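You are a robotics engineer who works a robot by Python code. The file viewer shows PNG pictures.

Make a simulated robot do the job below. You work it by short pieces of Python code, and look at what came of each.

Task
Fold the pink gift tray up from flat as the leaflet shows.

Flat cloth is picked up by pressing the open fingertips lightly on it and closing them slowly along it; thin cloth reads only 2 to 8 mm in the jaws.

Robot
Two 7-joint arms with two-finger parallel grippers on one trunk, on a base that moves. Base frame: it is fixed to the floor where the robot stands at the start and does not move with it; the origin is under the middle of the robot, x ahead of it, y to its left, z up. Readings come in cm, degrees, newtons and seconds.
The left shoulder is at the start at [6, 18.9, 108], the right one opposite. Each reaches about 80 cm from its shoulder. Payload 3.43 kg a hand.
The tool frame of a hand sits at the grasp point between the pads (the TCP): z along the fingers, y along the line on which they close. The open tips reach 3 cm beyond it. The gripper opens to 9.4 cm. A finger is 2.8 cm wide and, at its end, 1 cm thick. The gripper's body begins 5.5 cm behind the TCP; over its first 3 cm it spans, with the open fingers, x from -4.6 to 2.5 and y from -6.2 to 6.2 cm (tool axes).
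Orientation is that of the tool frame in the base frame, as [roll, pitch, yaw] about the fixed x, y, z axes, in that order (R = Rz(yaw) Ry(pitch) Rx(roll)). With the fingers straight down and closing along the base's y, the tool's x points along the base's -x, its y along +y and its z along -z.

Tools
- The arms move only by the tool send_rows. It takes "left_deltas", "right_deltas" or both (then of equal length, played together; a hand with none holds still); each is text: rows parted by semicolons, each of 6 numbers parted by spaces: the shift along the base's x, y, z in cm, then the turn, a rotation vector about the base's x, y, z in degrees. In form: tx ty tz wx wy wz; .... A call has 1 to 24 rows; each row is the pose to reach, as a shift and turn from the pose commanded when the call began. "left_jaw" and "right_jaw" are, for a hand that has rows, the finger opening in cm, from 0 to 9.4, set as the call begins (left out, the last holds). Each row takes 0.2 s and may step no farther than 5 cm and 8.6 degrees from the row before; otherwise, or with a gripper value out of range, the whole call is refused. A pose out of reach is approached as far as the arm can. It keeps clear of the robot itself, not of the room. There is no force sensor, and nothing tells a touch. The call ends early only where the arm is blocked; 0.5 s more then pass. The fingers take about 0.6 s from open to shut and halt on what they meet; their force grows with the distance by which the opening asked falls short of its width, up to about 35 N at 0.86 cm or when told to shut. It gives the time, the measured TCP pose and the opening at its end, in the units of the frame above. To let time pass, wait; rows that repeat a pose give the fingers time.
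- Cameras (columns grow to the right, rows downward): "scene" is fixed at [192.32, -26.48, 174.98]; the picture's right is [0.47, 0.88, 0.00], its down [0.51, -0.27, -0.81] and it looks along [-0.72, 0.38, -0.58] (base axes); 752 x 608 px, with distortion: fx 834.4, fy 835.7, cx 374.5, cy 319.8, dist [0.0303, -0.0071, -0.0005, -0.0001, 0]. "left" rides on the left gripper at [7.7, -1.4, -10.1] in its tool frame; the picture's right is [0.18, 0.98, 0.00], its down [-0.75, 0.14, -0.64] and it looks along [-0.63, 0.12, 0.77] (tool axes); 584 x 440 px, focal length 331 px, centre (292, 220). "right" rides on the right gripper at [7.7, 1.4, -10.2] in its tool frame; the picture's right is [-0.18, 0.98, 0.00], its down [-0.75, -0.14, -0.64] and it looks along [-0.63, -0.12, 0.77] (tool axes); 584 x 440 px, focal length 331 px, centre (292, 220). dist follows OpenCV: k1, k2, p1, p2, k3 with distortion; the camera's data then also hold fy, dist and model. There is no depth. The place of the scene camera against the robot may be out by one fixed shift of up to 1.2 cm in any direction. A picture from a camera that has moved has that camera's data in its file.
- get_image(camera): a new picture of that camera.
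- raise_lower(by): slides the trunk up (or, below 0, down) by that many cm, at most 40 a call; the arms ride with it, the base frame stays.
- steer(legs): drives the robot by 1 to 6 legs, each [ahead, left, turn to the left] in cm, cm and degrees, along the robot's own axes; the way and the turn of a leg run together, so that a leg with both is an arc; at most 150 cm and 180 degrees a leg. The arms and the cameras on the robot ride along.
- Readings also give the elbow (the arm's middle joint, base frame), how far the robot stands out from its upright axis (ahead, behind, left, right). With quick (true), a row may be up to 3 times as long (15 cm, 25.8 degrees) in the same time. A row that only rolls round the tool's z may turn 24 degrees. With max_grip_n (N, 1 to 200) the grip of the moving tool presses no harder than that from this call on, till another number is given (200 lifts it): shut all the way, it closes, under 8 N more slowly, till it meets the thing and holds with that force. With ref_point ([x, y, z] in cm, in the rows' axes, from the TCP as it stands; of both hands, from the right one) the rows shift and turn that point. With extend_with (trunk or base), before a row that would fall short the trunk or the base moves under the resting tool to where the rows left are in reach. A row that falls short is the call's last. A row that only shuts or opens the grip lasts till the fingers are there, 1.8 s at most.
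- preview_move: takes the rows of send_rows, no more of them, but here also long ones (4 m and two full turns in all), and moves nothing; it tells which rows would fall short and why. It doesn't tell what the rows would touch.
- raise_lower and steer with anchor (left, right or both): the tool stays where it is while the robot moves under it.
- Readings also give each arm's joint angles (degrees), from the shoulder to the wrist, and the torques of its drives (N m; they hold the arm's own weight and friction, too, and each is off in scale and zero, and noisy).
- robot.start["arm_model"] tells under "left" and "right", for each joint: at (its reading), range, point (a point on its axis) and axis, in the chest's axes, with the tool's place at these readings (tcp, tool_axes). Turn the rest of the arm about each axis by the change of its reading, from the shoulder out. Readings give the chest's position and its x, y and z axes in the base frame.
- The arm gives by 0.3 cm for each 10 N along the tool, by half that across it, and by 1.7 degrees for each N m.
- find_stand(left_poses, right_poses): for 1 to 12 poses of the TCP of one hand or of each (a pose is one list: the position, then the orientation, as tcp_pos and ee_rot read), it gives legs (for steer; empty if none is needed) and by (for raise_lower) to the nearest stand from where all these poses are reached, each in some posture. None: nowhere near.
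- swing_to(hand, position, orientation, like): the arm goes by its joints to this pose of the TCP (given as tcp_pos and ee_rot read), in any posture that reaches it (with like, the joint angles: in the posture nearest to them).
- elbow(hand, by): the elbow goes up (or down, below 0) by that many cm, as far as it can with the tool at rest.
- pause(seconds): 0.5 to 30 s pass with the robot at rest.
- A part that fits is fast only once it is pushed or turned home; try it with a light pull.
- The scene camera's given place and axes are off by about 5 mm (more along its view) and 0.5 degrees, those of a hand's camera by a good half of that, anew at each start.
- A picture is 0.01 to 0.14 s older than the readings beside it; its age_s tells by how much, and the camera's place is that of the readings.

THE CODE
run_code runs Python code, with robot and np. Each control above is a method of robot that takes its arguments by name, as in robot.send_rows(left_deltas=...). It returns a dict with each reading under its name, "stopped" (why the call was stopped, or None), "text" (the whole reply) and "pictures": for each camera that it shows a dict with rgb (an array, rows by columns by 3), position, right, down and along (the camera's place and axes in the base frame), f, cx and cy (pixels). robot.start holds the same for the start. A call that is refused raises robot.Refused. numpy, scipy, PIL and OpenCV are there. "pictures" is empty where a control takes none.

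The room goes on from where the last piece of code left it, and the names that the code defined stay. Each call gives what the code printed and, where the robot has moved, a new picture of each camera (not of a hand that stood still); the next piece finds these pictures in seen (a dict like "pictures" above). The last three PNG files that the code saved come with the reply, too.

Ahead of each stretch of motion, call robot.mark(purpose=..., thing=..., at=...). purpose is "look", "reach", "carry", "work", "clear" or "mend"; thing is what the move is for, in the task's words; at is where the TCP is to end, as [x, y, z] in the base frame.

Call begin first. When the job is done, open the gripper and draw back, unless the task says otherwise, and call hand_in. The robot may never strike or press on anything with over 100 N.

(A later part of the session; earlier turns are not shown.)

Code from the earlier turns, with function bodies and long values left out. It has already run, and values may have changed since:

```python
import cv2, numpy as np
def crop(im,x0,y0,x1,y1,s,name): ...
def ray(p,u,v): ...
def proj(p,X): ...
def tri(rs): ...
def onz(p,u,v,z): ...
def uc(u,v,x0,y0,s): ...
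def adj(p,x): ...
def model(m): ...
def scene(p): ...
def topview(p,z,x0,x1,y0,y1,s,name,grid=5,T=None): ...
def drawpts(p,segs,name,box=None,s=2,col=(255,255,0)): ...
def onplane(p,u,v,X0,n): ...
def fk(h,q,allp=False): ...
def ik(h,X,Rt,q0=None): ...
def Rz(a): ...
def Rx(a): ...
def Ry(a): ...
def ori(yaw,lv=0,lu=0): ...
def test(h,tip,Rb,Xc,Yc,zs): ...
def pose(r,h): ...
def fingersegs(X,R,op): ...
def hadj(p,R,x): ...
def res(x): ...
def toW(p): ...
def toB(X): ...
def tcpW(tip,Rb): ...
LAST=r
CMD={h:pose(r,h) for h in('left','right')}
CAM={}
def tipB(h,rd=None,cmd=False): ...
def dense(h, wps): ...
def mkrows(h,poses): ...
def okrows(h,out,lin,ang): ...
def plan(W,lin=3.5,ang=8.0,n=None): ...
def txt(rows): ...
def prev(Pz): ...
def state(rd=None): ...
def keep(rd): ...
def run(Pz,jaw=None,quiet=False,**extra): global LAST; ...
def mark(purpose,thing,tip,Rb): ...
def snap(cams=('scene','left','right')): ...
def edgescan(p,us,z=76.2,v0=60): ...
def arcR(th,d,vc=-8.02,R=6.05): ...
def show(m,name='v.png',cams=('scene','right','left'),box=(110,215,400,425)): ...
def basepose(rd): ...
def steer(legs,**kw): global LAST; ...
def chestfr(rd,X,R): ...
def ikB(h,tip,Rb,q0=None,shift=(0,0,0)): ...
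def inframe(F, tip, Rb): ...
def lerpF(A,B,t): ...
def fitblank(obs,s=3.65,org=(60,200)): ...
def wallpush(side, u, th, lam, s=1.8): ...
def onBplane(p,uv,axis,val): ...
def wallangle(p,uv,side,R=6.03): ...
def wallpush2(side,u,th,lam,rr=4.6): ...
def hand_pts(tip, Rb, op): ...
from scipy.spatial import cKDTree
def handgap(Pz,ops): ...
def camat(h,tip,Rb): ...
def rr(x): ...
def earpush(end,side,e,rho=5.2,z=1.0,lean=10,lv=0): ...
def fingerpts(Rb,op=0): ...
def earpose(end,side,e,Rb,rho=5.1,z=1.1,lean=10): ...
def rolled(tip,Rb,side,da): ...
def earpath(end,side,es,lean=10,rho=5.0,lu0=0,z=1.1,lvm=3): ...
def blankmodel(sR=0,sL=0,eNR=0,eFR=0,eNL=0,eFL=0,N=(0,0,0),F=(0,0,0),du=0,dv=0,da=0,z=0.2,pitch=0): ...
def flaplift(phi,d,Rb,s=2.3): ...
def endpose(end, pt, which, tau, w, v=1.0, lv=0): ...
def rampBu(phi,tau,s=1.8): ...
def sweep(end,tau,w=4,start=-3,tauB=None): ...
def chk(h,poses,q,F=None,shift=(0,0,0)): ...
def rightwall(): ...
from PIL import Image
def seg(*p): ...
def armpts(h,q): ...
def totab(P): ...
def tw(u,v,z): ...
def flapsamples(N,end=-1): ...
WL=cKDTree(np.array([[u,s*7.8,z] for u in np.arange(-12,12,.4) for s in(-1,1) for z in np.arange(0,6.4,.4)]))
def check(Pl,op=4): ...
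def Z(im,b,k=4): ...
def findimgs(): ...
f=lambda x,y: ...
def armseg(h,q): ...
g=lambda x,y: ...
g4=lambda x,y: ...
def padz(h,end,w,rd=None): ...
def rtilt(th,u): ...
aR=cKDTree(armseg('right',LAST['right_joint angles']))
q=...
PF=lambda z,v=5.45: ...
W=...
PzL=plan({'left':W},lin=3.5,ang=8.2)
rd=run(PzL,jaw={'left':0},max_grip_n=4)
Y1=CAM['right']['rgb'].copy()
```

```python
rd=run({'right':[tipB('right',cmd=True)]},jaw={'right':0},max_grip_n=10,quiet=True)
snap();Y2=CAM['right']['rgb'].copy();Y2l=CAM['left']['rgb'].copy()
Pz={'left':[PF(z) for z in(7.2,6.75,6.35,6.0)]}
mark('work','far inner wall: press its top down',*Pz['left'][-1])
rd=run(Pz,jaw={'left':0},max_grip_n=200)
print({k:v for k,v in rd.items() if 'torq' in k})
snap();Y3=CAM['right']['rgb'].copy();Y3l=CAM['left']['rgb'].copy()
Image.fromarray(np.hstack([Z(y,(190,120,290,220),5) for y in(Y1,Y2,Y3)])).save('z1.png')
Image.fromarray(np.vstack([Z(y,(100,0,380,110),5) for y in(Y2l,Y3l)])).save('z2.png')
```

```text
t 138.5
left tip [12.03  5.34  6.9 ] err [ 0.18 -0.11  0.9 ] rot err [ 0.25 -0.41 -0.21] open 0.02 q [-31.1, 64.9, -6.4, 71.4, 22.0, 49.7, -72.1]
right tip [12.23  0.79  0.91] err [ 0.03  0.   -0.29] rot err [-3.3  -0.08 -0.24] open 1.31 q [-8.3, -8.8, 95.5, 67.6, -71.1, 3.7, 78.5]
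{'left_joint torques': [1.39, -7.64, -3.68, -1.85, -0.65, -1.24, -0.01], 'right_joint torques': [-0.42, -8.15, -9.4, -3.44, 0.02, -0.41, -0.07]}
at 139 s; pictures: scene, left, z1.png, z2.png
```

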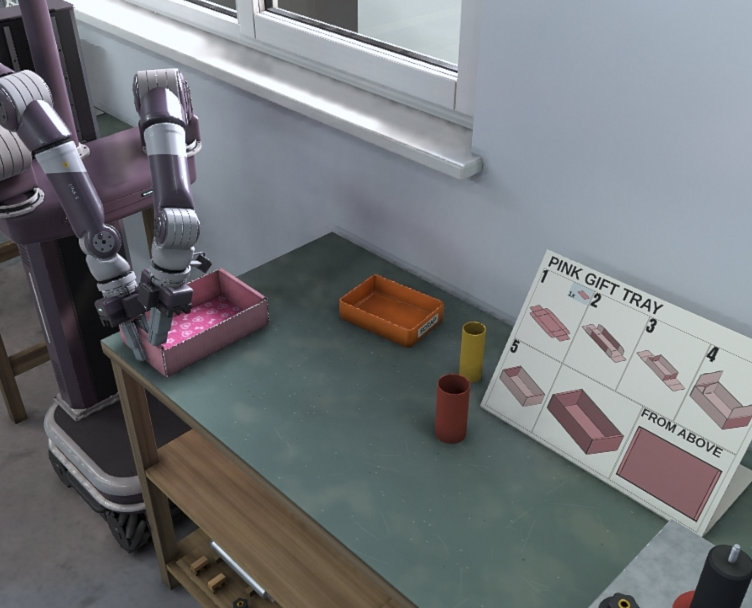

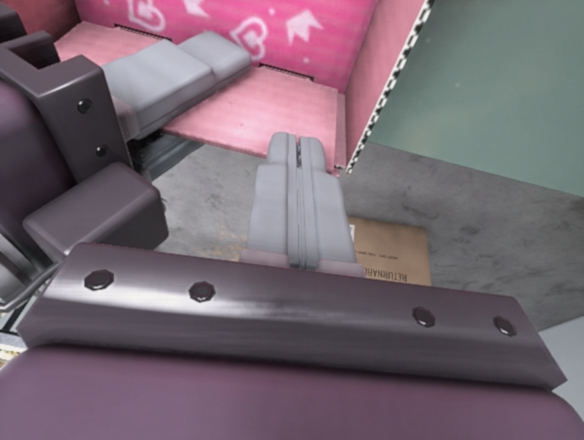

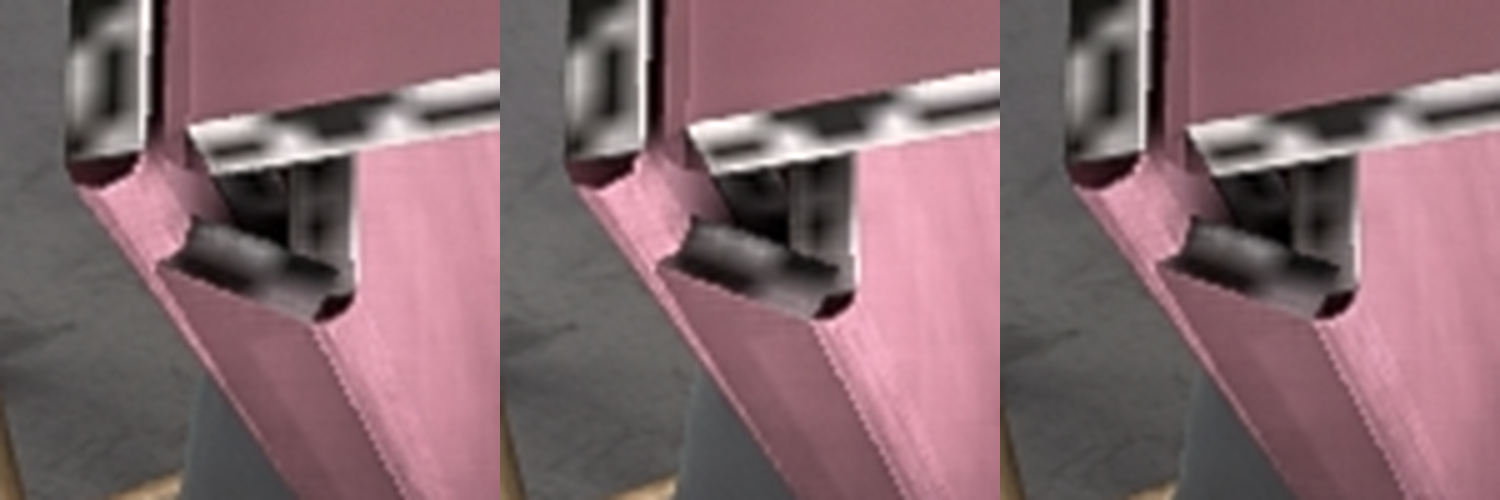

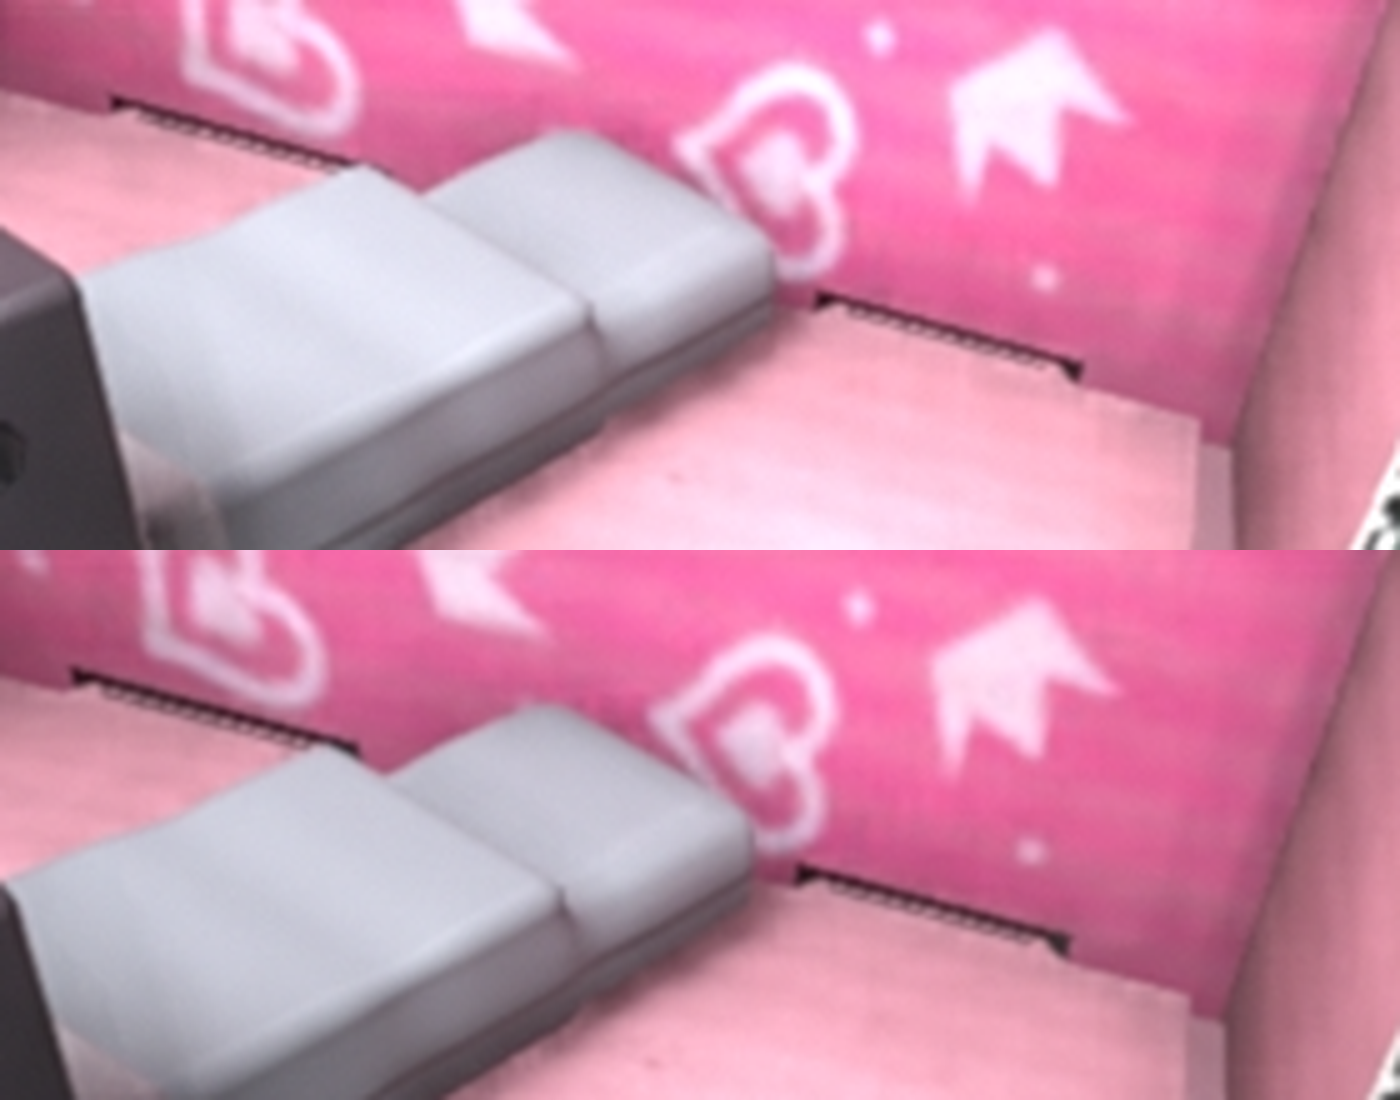

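```python
t_,R_=tipB('right',cmd=True)
rd=run({'right':[(t_+[0.05,0,-0.3],R_)]*2},jaw={'right':0},max_grip_n=4)
print({k:v for k,v in rd.items() if 'torq' in k})
snap();Y4=CAM['right']['rgb'].copy();Y4l=CAM['left']['rgb'].copy()
Image.fromarray(np.hstack([Z(y,(190,120,290,220),5) for y in(Y2,Y3,Y4)])).save('z1.png')
Image.fromarray(np.vstack([Z(y,(100,0,380,110),5) for y in(Y3l,Y4l)])).save('z2.png')
```

```text
t 139.0
left tip [12.03  5.32  6.85] err [ 0.18 -0.13  0.85] rot err [ 0.25 -0.51 -0.21] open 0.01 q [-31.0, 65.0, -6.4, 71.3, 22.1, 49.7, -72.3]
right tip [12.24  0.77  0.87] err [-0.01 -0.02 -0.04] rot err [-3.2  -0.08 -0.24] open 1.33 q [-8.3, -9.0, 96.0, 67.2, -71.2, 3.7, 78.5]
{'left_joint torques': [0.94, -8.62, -4.32, -1.97, -0.7, -1.01, 0.07], 'right_joint torques': [-0.31, -7.17, -8.18, -2.55, 0.12, -0.19, -0.03]}
at 139 s; pictures: scene, z1.png, z2.png
```

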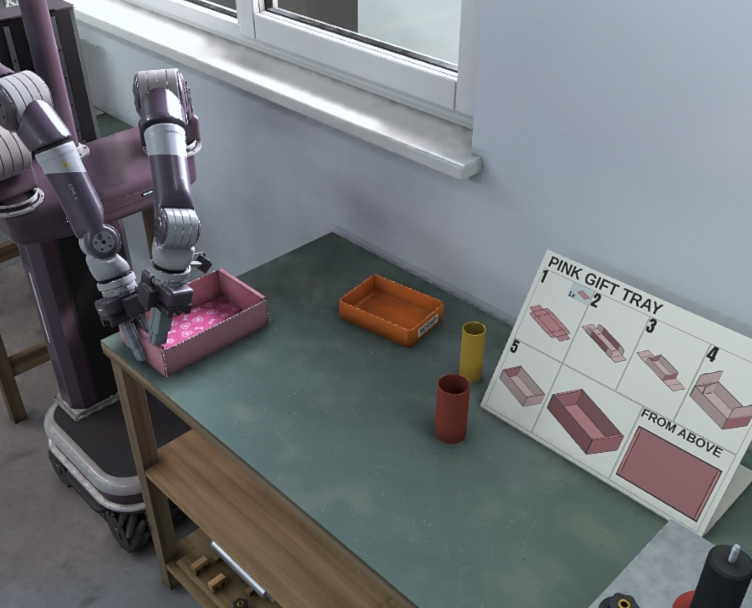

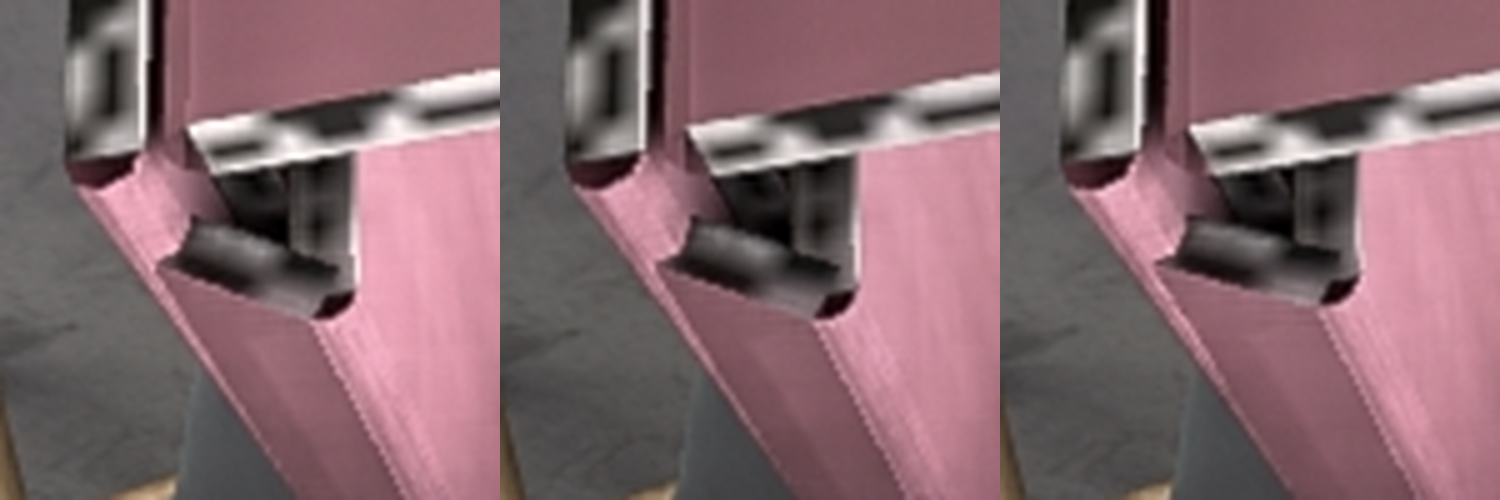

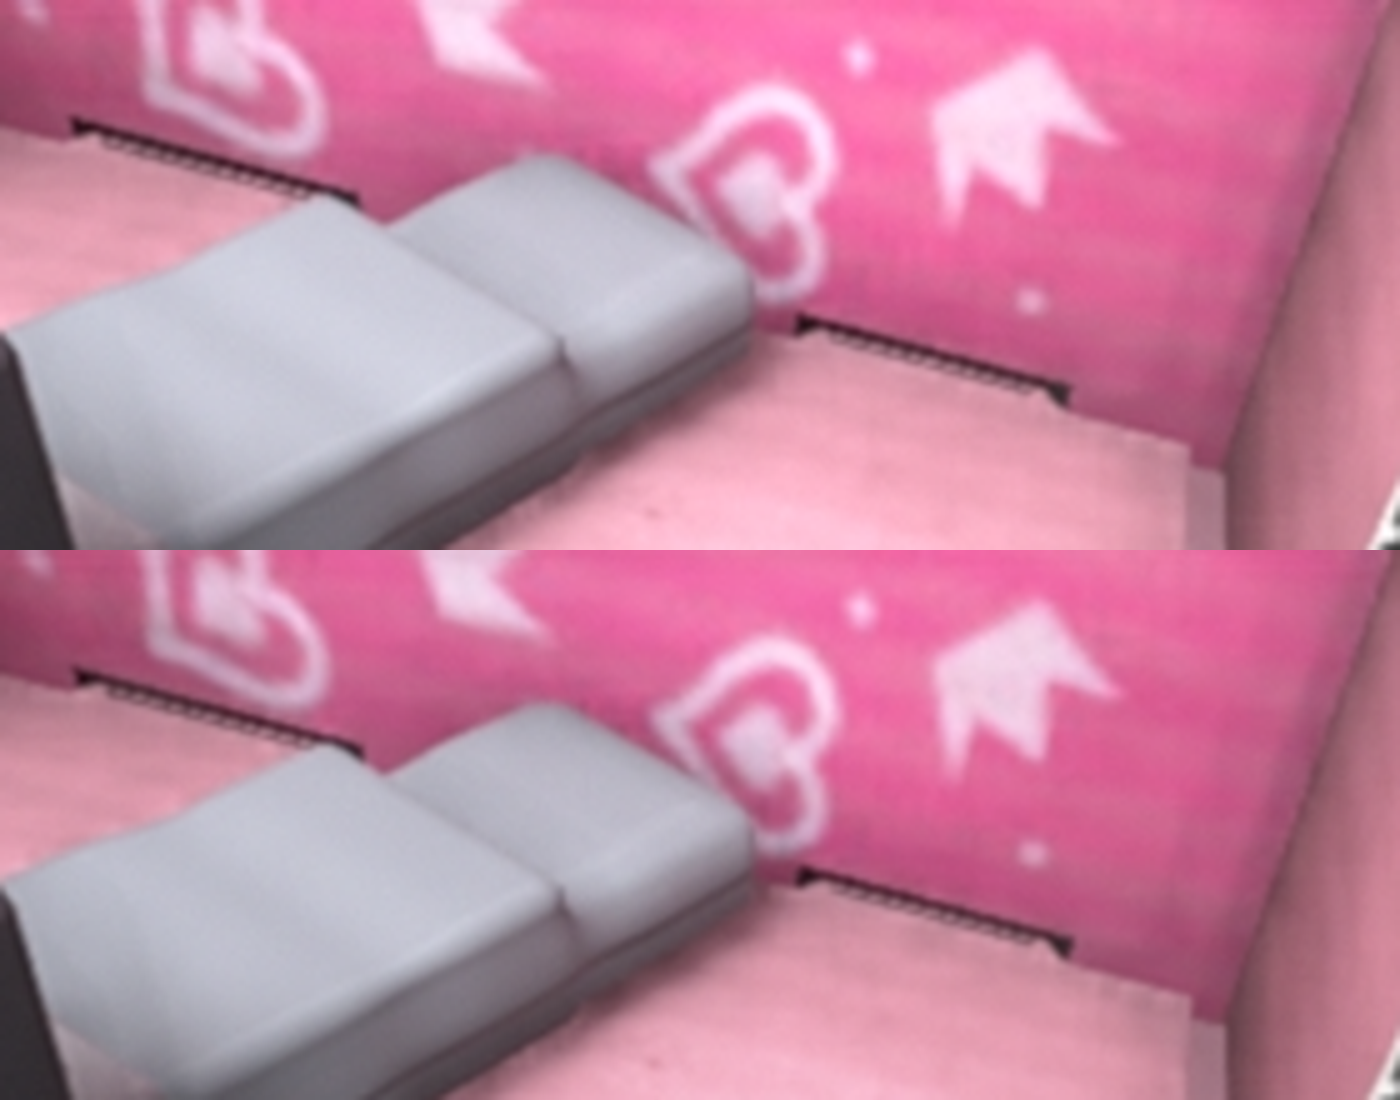

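```python
Pz={'left':[PF(z) for z in(5.8,5.6,5.4)]}
mark('work','far inner wall: press its top down',*Pz['left'][-1])
rd=run(Pz)
print({k:v for k,v in rd.items() if 'torq' in k})
snap();Y5=CAM['right']['rgb'].copy();Y5l=CAM['left']['rgb'].copy()
Image.fromarray(np.hstack([Z(y,(190,120,290,220),5) for y in(Y3,Y4,Y5)])).save('z1.png')
Image.fromarray(np.vstack([Z(y,(100,0,380,110),5) for y in(Y4l,Y5l)])).save('z2.png')
```

```text
t 140.1
left tip [11.81  5.37  6.69] err [-0.04 -0.08  1.29] rot err [ 0.44 -0.5  -0.25] open 0.0 q [-30.9, 65.2, -6.2, 71.2, 22.4, 49.4, -72.7]
right tip [12.13  0.73  0.84] err [-0.12 -0.05 -0.07] rot err [-3.2   0.19 -0.21] open 1.38 q [-8.2, -8.8, 96.0, 67.1, -71.1, 3.5, 78.6]
{'left_joint torques': [0.62, -4.28, -1.16, -0.45, -0.85, -1.52, 0.04], 'right_joint torques': [-1.35, -7.66, -8.07, -2.42, 0.01, -0.45, -0.03]}
at 140 s; pictures: scene, z1.png, z2.png
```

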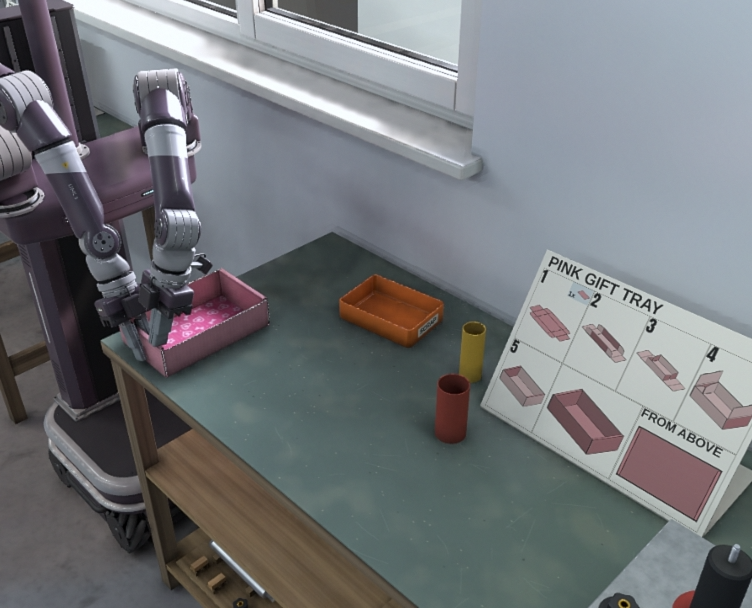

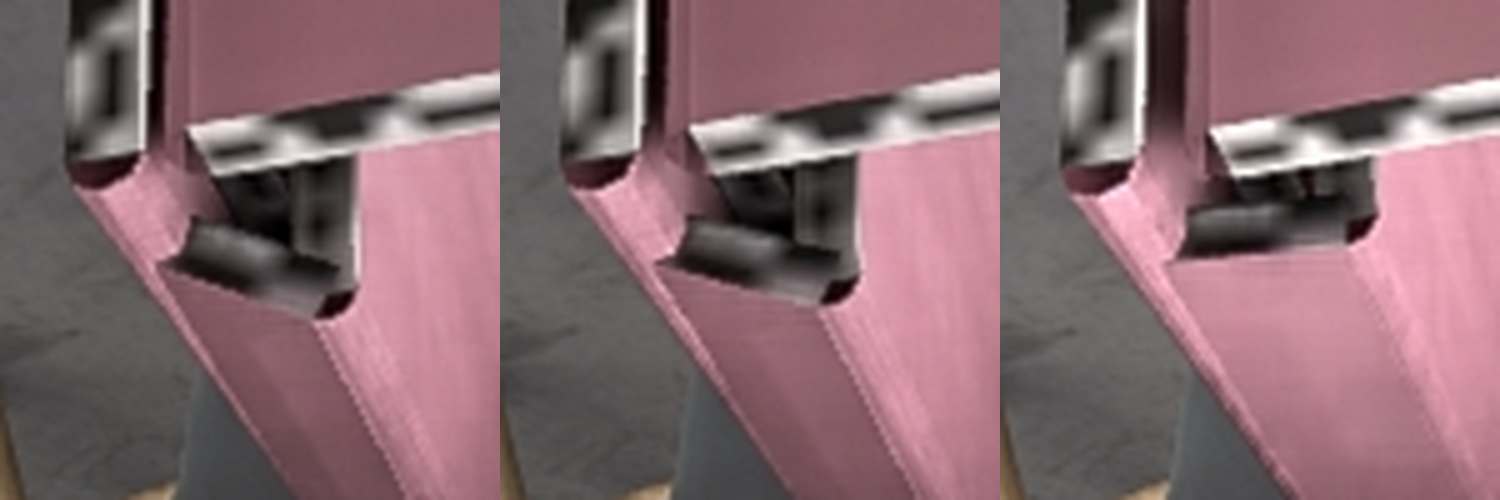

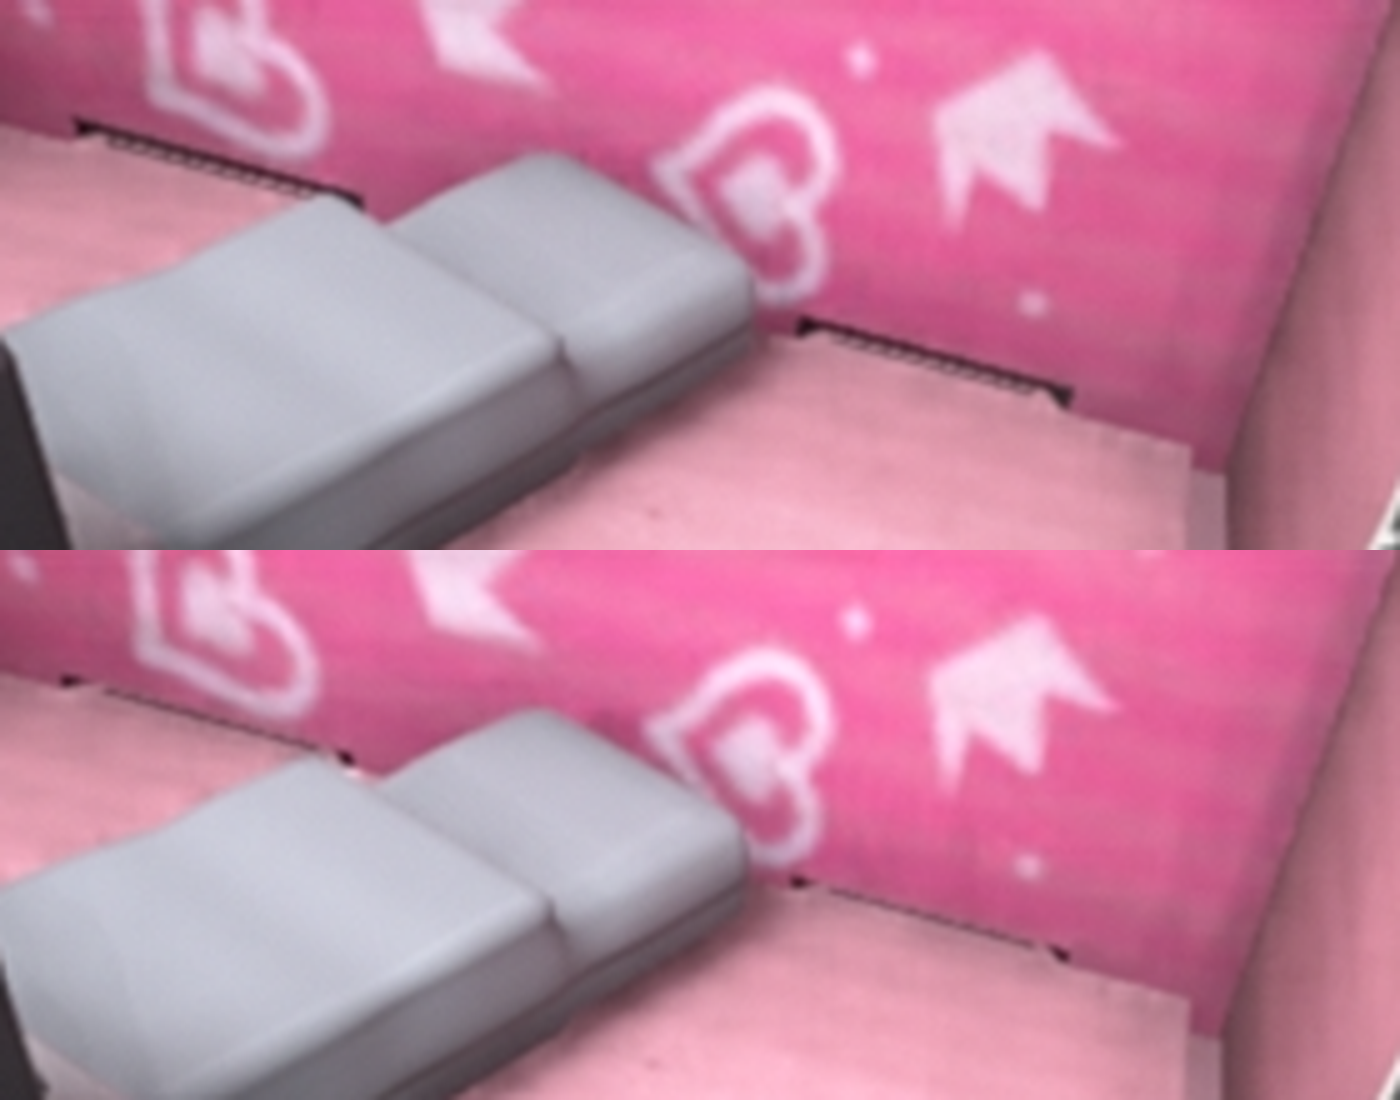

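```python
Pz={'left':[(np.array([11.92,5.45,5.2]),ori(0,7,-15))]}
mark('work','far inner wall: press it out and down until the tabs click',*Pz['left'][-1])
rd=run(Pz)
if not rd['stopped']: rd=run({'right':[tipB('right',cmd=True)]},jaw={'right':0},max_grip_n=20)
print({k:v for k,v in rd.items() if 'torq' in k})
snap();Y6=CAM['right']['rgb'].copy();Y6l=CAM['left']['rgb'].copy()
Image.fromarray(np.hstack([Z(y,(190,120,290,220),5) for y in(Y4,Y5,Y6)])).save('z1.png')
Image.fromarray(np.vstack([Z(y,(100,0,380,110),5) for y in(Y5l,Y6l)])).save('z2.png')
```

```text
t 141.1
left tip [11.82  5.4   6.55] err [-0.1  -0.05  1.35] rot err [ 0.45 -0.6  -0.05] open 0.0 q [-31.0, 65.3, -6.1, 71.2, 22.4, 49.2, -72.7]
right tip [12.12  0.74  0.84] err [-0.13 -0.05 -0.07] rot err [-3.2   0.28 -0.27] open 1.39 q [-8.2, -8.9, 96.1, 67.0, -71.1, 3.5, 78.6]
t 141.5
left tip [11.82  5.39  6.55] err [-0.1  -0.06  1.35] rot err [ 0.26 -0.71 -0.11] open 0.0 q [-31.0, 65.3, -6.1, 71.3, 22.4, 49.2, -72.6]
right tip [12.12  0.74  0.84] err [-0.13 -0.05 -0.07] rot err [-3.1   0.37 -0.42] open 1.31 q [-8.1, -8.9, 96.0, 67.2, -72.1, 3.3, 79.6]
{'left_joint torques': [0.01, -3.92, -0.85, -0.07, -0.81, -1.44, 0.06], 'right_joint torques': [-1.36, -7.4, -7.31, -2.45, -0.04, -0.2, -0.02]}
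at 142 s; pictures: scene, z1.png, z2.png
```

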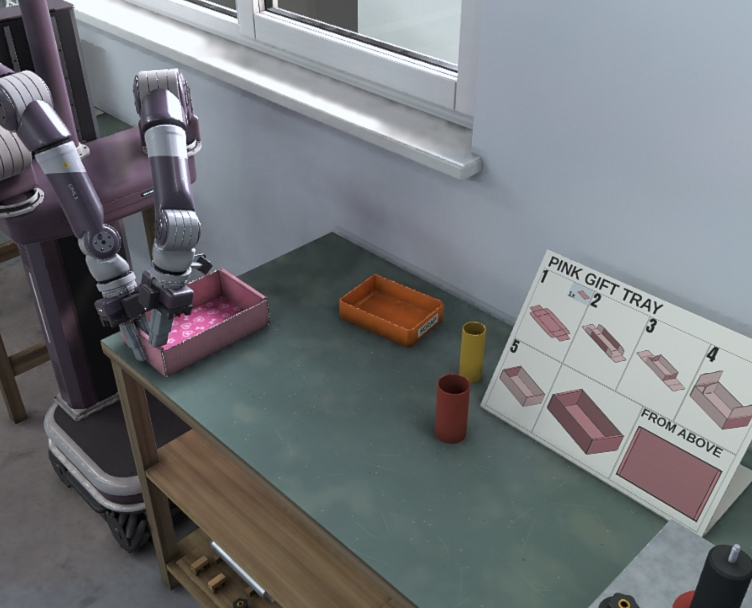

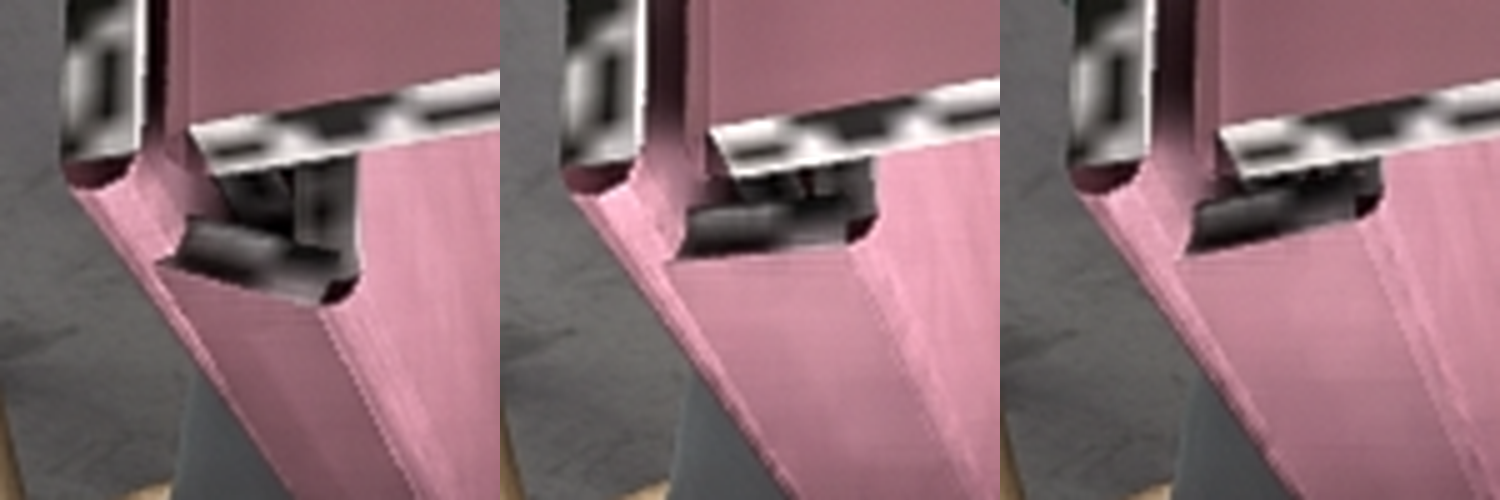

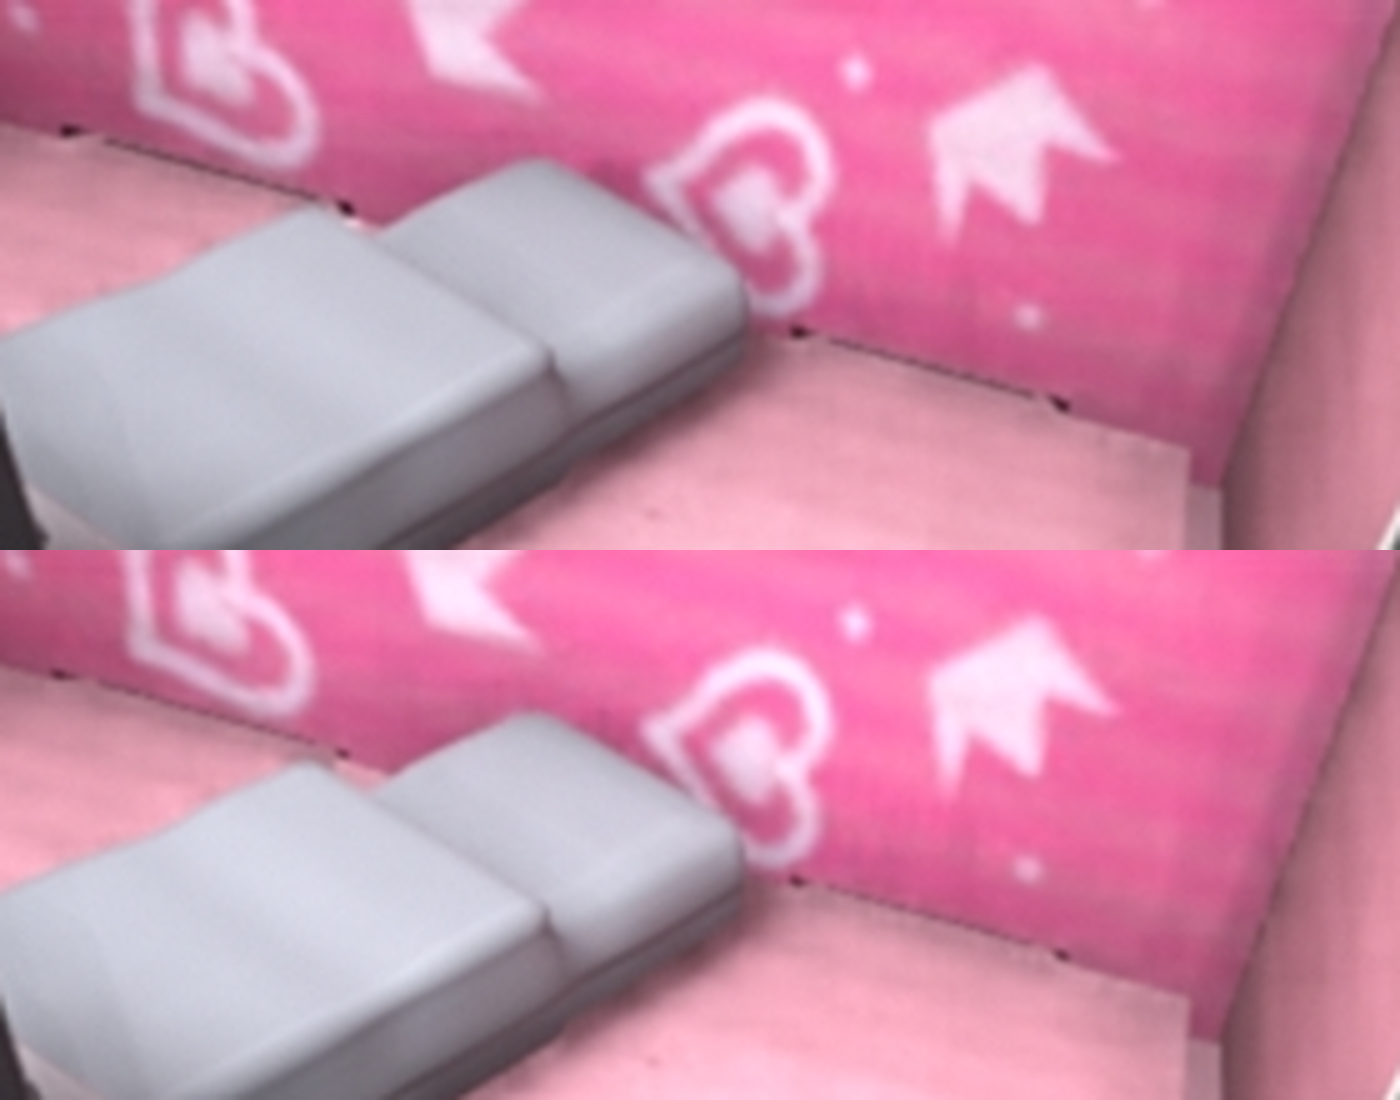

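```python
t_,R_=tipB('right',cmd=True)
Pz={'left':[(np.array(p),ori(0,7,-15)) for p in([11.9,5.45,6.0],[11.85,5.45,7.2],[11.5,5.6,8.6])],'right':[(t_+[-0.1,0,z],R_) for z in(0.05,0.2,0.4)]}
mark('clear','far end wall: let go',*Pz['left'][-1])
rd=run(Pz,jaw={'right':4.5},max_grip_n=200)
print({k:v for k,v in rd.items() if 'torq' in k})
snap();Y7=CAM['right']['rgb'].copy();Y7l=CAM['left']['rgb'].copy()
Image.fromarray(np.hstack([Z(Y6,(190,120,290,220),5),Z(Y7,(190,100,290,200),5)])).save('z1.png')
Image.fromarray(np.vstack([Z(y,(100,0,380,110),5) for y in(Y6l,Y7l)])).save('z2.png')
```

```text
t 142.6
left tip [11.5   5.65  8.51] err [ 0.    0.05 -0.09] rot err [ 0.24 -0.11  0.09] open 0.08 q [-30.6, 62.5, -6.4, 72.4, 21.2, 51.3, -71.4]
right tip [12.22  0.93  1.28] err [ 0.07  0.14 -0.03] rot err [-3.1  -0.35 -0.38] open 4.54 q [-8.9, -9.9, 95.7, 68.3, -72.8, 4.3, 80.7]
{'left_joint torques': [0.27, -16.7, -10.5, -4.7, 0.19, 0.07, 0.04], 'right_joint torques': [-0.08, -7.35, -9.28, -3.9, -0.02, -0.06, -0.02]}
at 143 s; pictures: scene, right, left, z1.png, z2.png
```

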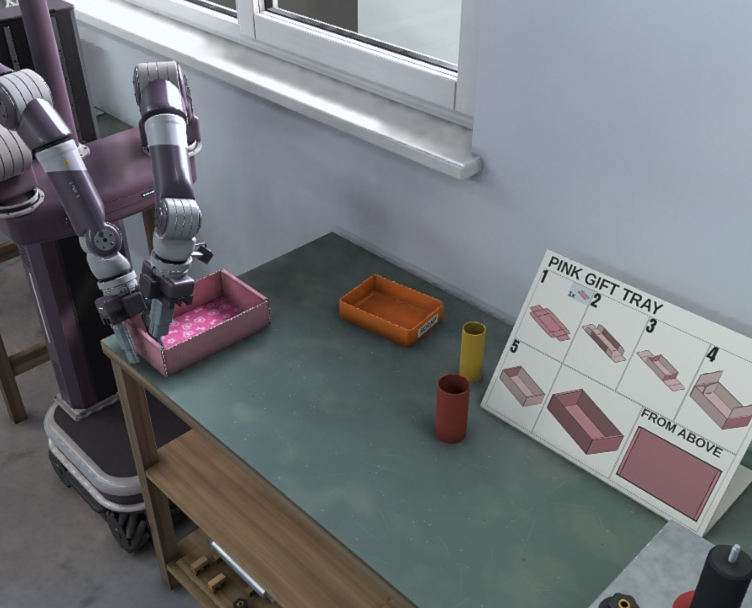

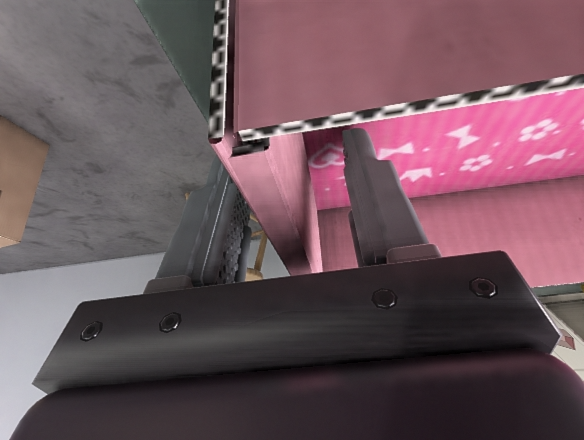

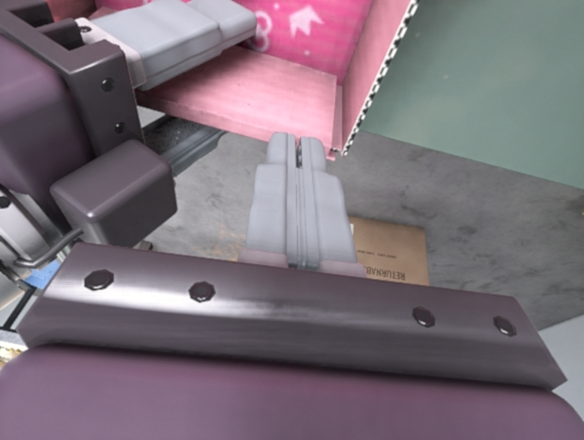

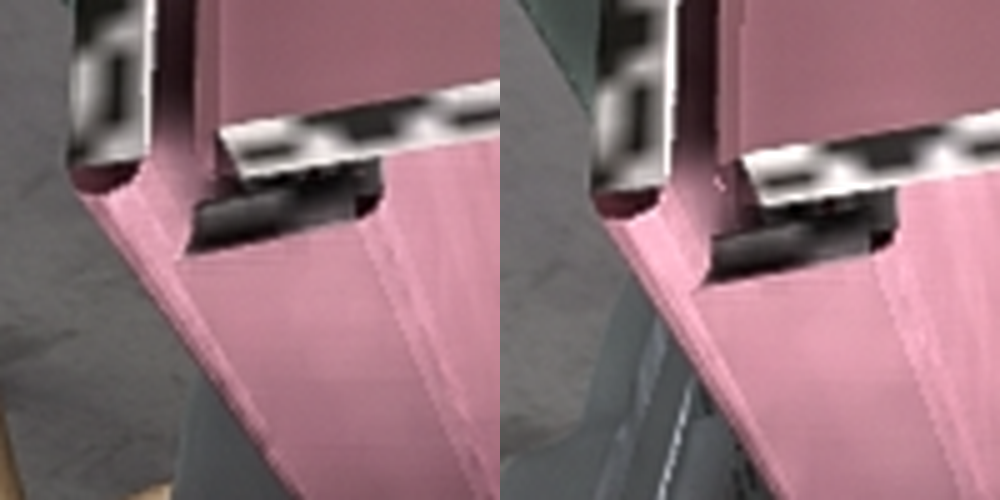

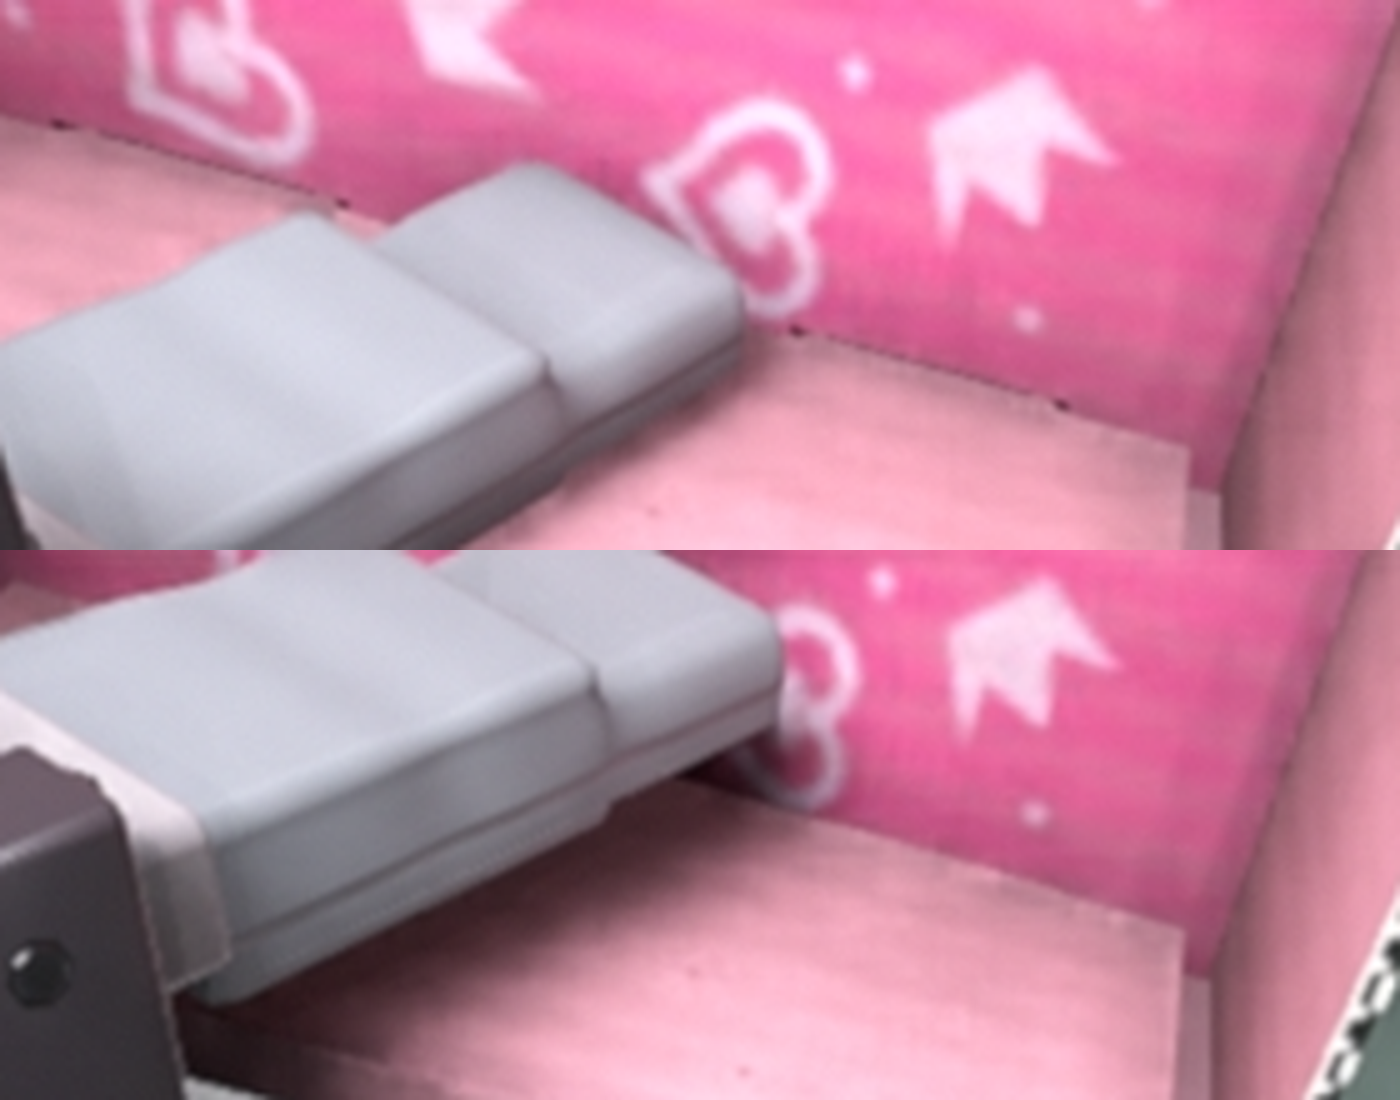

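```python
CMD['right']=pose(LAST,'right')
WR=[(np.array([12.15,1.0,4.5]),ori(90,-22)),(np.array([12.15,1.0,9.0]),ori(90,-15)),(np.array([14.0,0.0,15.0]),ori(90,-6)),(np.array([17.0,-2.0,20.0]),ori(90,0))]
WLf=[(np.array([8.0,5.8,11.5]),ori(3,6,-13)),(np.array([0.0,4.0,17.0]),ori(15,3,-7)),(np.array([-9.0,-1.0,21.0]),ori(30,0,0))]
PzE=plan({'left':WLf,'right':WR},lin=3.6,ang=7)
print(handgap({'left':[tipB('left')]},{'left':4.5,'right':4.5}),handgap(PzE,{'left':4.5,'right':4.5}))
TR=cKDTree(np.vstack([WL.data+[0.4,0,0],[[u,v,z] for u in(11.7,12.5,-11.1,-11.9) for v in np.arange(-7.8,7.9,.4) for z in np.arange(0,6.7,.4)]]))
print([round(TR.query(hand_pts(p,R,4.5))[0].min(),1) for p,R in PzE['right']])
print([round(TR.query(hand_pts(p,R,4.5))[0].min(),1) for p,R in PzE['left']])
prev(PzE)
```

```text
[0.7] [ 0.8  1.5  1.4  2.4  5.   7.5 10.6 13.5 15.6]
[np.float64(1.8), np.float64(1.8), np.float64(1.9), np.float64(3.7), np.float64(6.1), np.float64(8.5), np.float64(10.6), np.float64(12.3), np.float64(13.7)]
[np.float64(3.3), np.float64(5.0), np.float64(6.9), np.float64(8.8), np.float64(10.6), np.float64(12.3), np.float64(13.4), np.float64(14.0), np.float64(14.6)]
9 rows; every row is in reach
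at 143 s; pictures: scene
```

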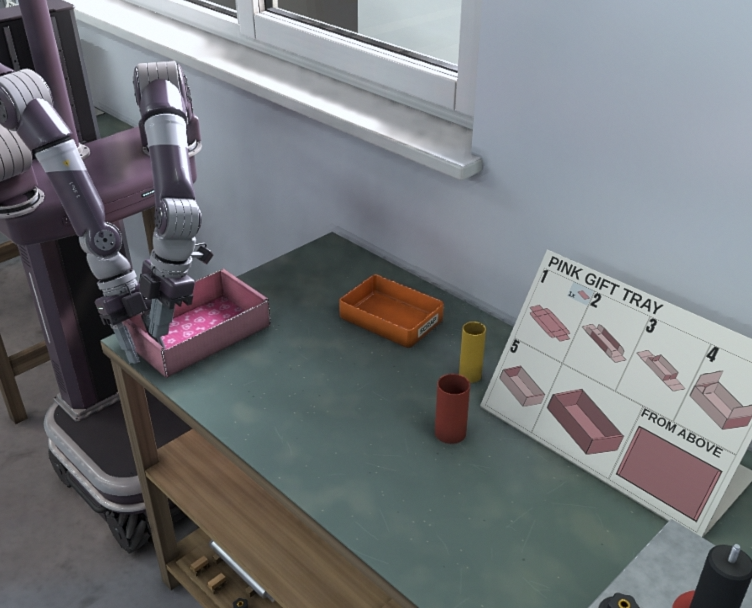

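```python
W1=[(np.array([8.5,6.1,10.8]),ori(2,6,-14)),(np.array([4.0,5.5,13.5]),ori(9,5,-11))]
Pz1=plan({'left':W1},lin=3.6,ang=7)
print(handgap(Pz1,{'left':0.5,'right':4.5}))
mark('clear','pink gift tray: draw back',np.array([-8.0,-2.0,21.0]),ori(45))
rd=run(Pz1,quiet=True)
if not rd['stopped']:
    CMD['right']=pose(LAST,'right')
    WR=[(np.array([12.15,1.0,4.5]),ori(90,-22)),(np.array([12.15,1.0,9.0]),ori(90,-16)),(np.array([12.3,0.0,15.0]),ori(90,-7)),(np.array([12.5,-2.0,20.0]),ori(90,0))]
    PzE=plan({'left':[(np.array([-2.0,2.5,17.5]),ori(27,2,-5)),(np.array([-8.0,-2.0,21.0]),ori(45))],'right':WR},lin=3.6,ang=7)
    gp=handgap(PzE,{'left':7,'right':7});print(gp)
    if gp.min()>1.8: rd=run(PzE,jaw={'left':7,'right':7})
snap()
show(None,box=(70,190,360,400),cams=('scene','right','left'))
```

```text
[3.4 4.5 6.2]
[2.8 3.4 5.  6.1 7.5 8.8 9.9]
t 145.3
left tip [-3.31  1.72 18.1 ] err [ 4.69  3.72 -2.9 ] rot err [ -0.68  -4.34 -14.18] open 6.99 q [-22.9, 34.2, -3.2, 100.8, 5.7, 47.9, -39.8]
right tip [12.05  0.83  9.17] err [ -0.45   2.83 -10.83] rot err [15.9   0.1   0.01] open 7.04 q [-7.4, 35.3, -3.7, 131.3, -54.5, 2.1, 61.2]
at 145 s; pictures: scene, right, left
```

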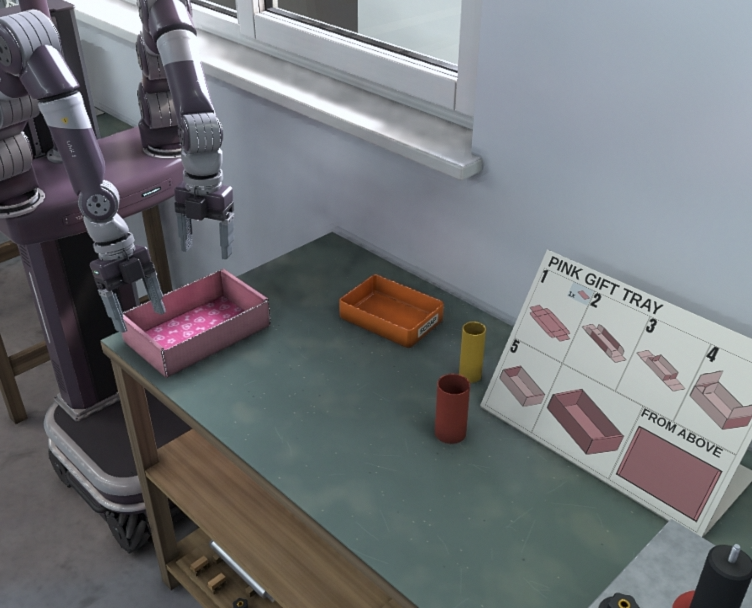

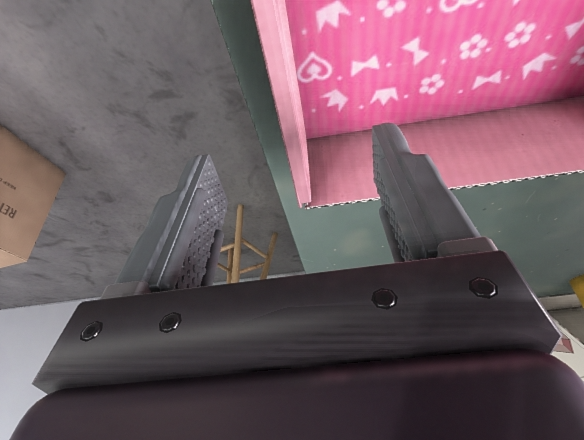

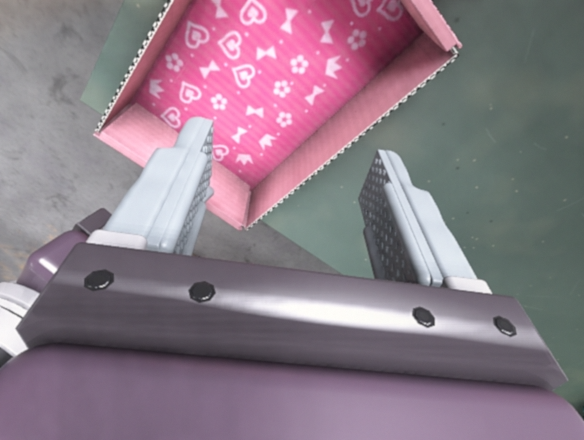

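```python
print(rd['text'])
for h in('left','right'): CMD[h]=pose(LAST,h)
for WR in ([(np.array([13.5,1.5,14.0]),ori(90,-8)),(np.array([16,2.0,20.0]),ori(90,0))],[(np.array([14.5,1.0,14.0]),ori(90,-6)),(np.array([20,1.0,19.0]),ori(90,3))]):
    PzE=plan({'right':WR},lin=3.6,ang=7);prev(PzE)
Image.fromarray(Z(CAM['left']['rgb'],(80,0,480,240),3)).save('z1.png')
Image.fromarray(Z(CAM['scene']['rgb'],(110,255,285,385),7)).save('z2.png')
```

```text
time: 145.3
left_tcp_pos: [57.14, 8.3, 97.09]
left_ee_rot: [-176.8, 3.0, 137.4]
left_opening: 6.99
left_joint angles: [-22.9, 34.2, -3.2, 100.8, 5.7, 47.9, -39.8]
left_joint torques: [-0.41, -12.72, -8.7, -4.71, 0.04, 0.03, -0.04]
left_elbow: [34.77, 12.42, 133.08]
right_tcp_pos: [59.87, -7.15, 88.06]
right_ee_rot: [179.9, 15.9, -163.5]
right_opening: 7.04
right_joint angles: [-7.4, 35.3, -3.7, 131.3, -54.5, 2.1, 61.2]
right_joint torques: [0.0, -11.01, -6.65, -2.73, 0.06, -0.11, -0.03]
right_elbow: [44.22, -13.26, 132.51]
right hand out of reach, approached as far as the arm can: row 4 (row 4: the arm can't take that pose from this posture; short by 3.2 cm and 5.0 degrees)
left joints allow a turn about the tool's z of: [130.0, -210.0]
right joints allow a turn about the tool's z of: [150.0, -230.0]
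trunk travel left (down, up): [-65.3, 33.7]
robot x, y, heading: [14.54, -5.32, 16.3]
stands out: [50.5, 26.1, 27.5, 26.2]
chest position: [14.56, -5.12, 108.09]
chest axes: [[0.9603, 0.2791, -0.0012], [-0.2791, 0.9603, 0.0001], [0.0012, 0.0003, 1.0]]
4 rows; every row is in reach
5 rows; every row is in reach
at 145 s; pictures: scene, z1.png, z2.png
```

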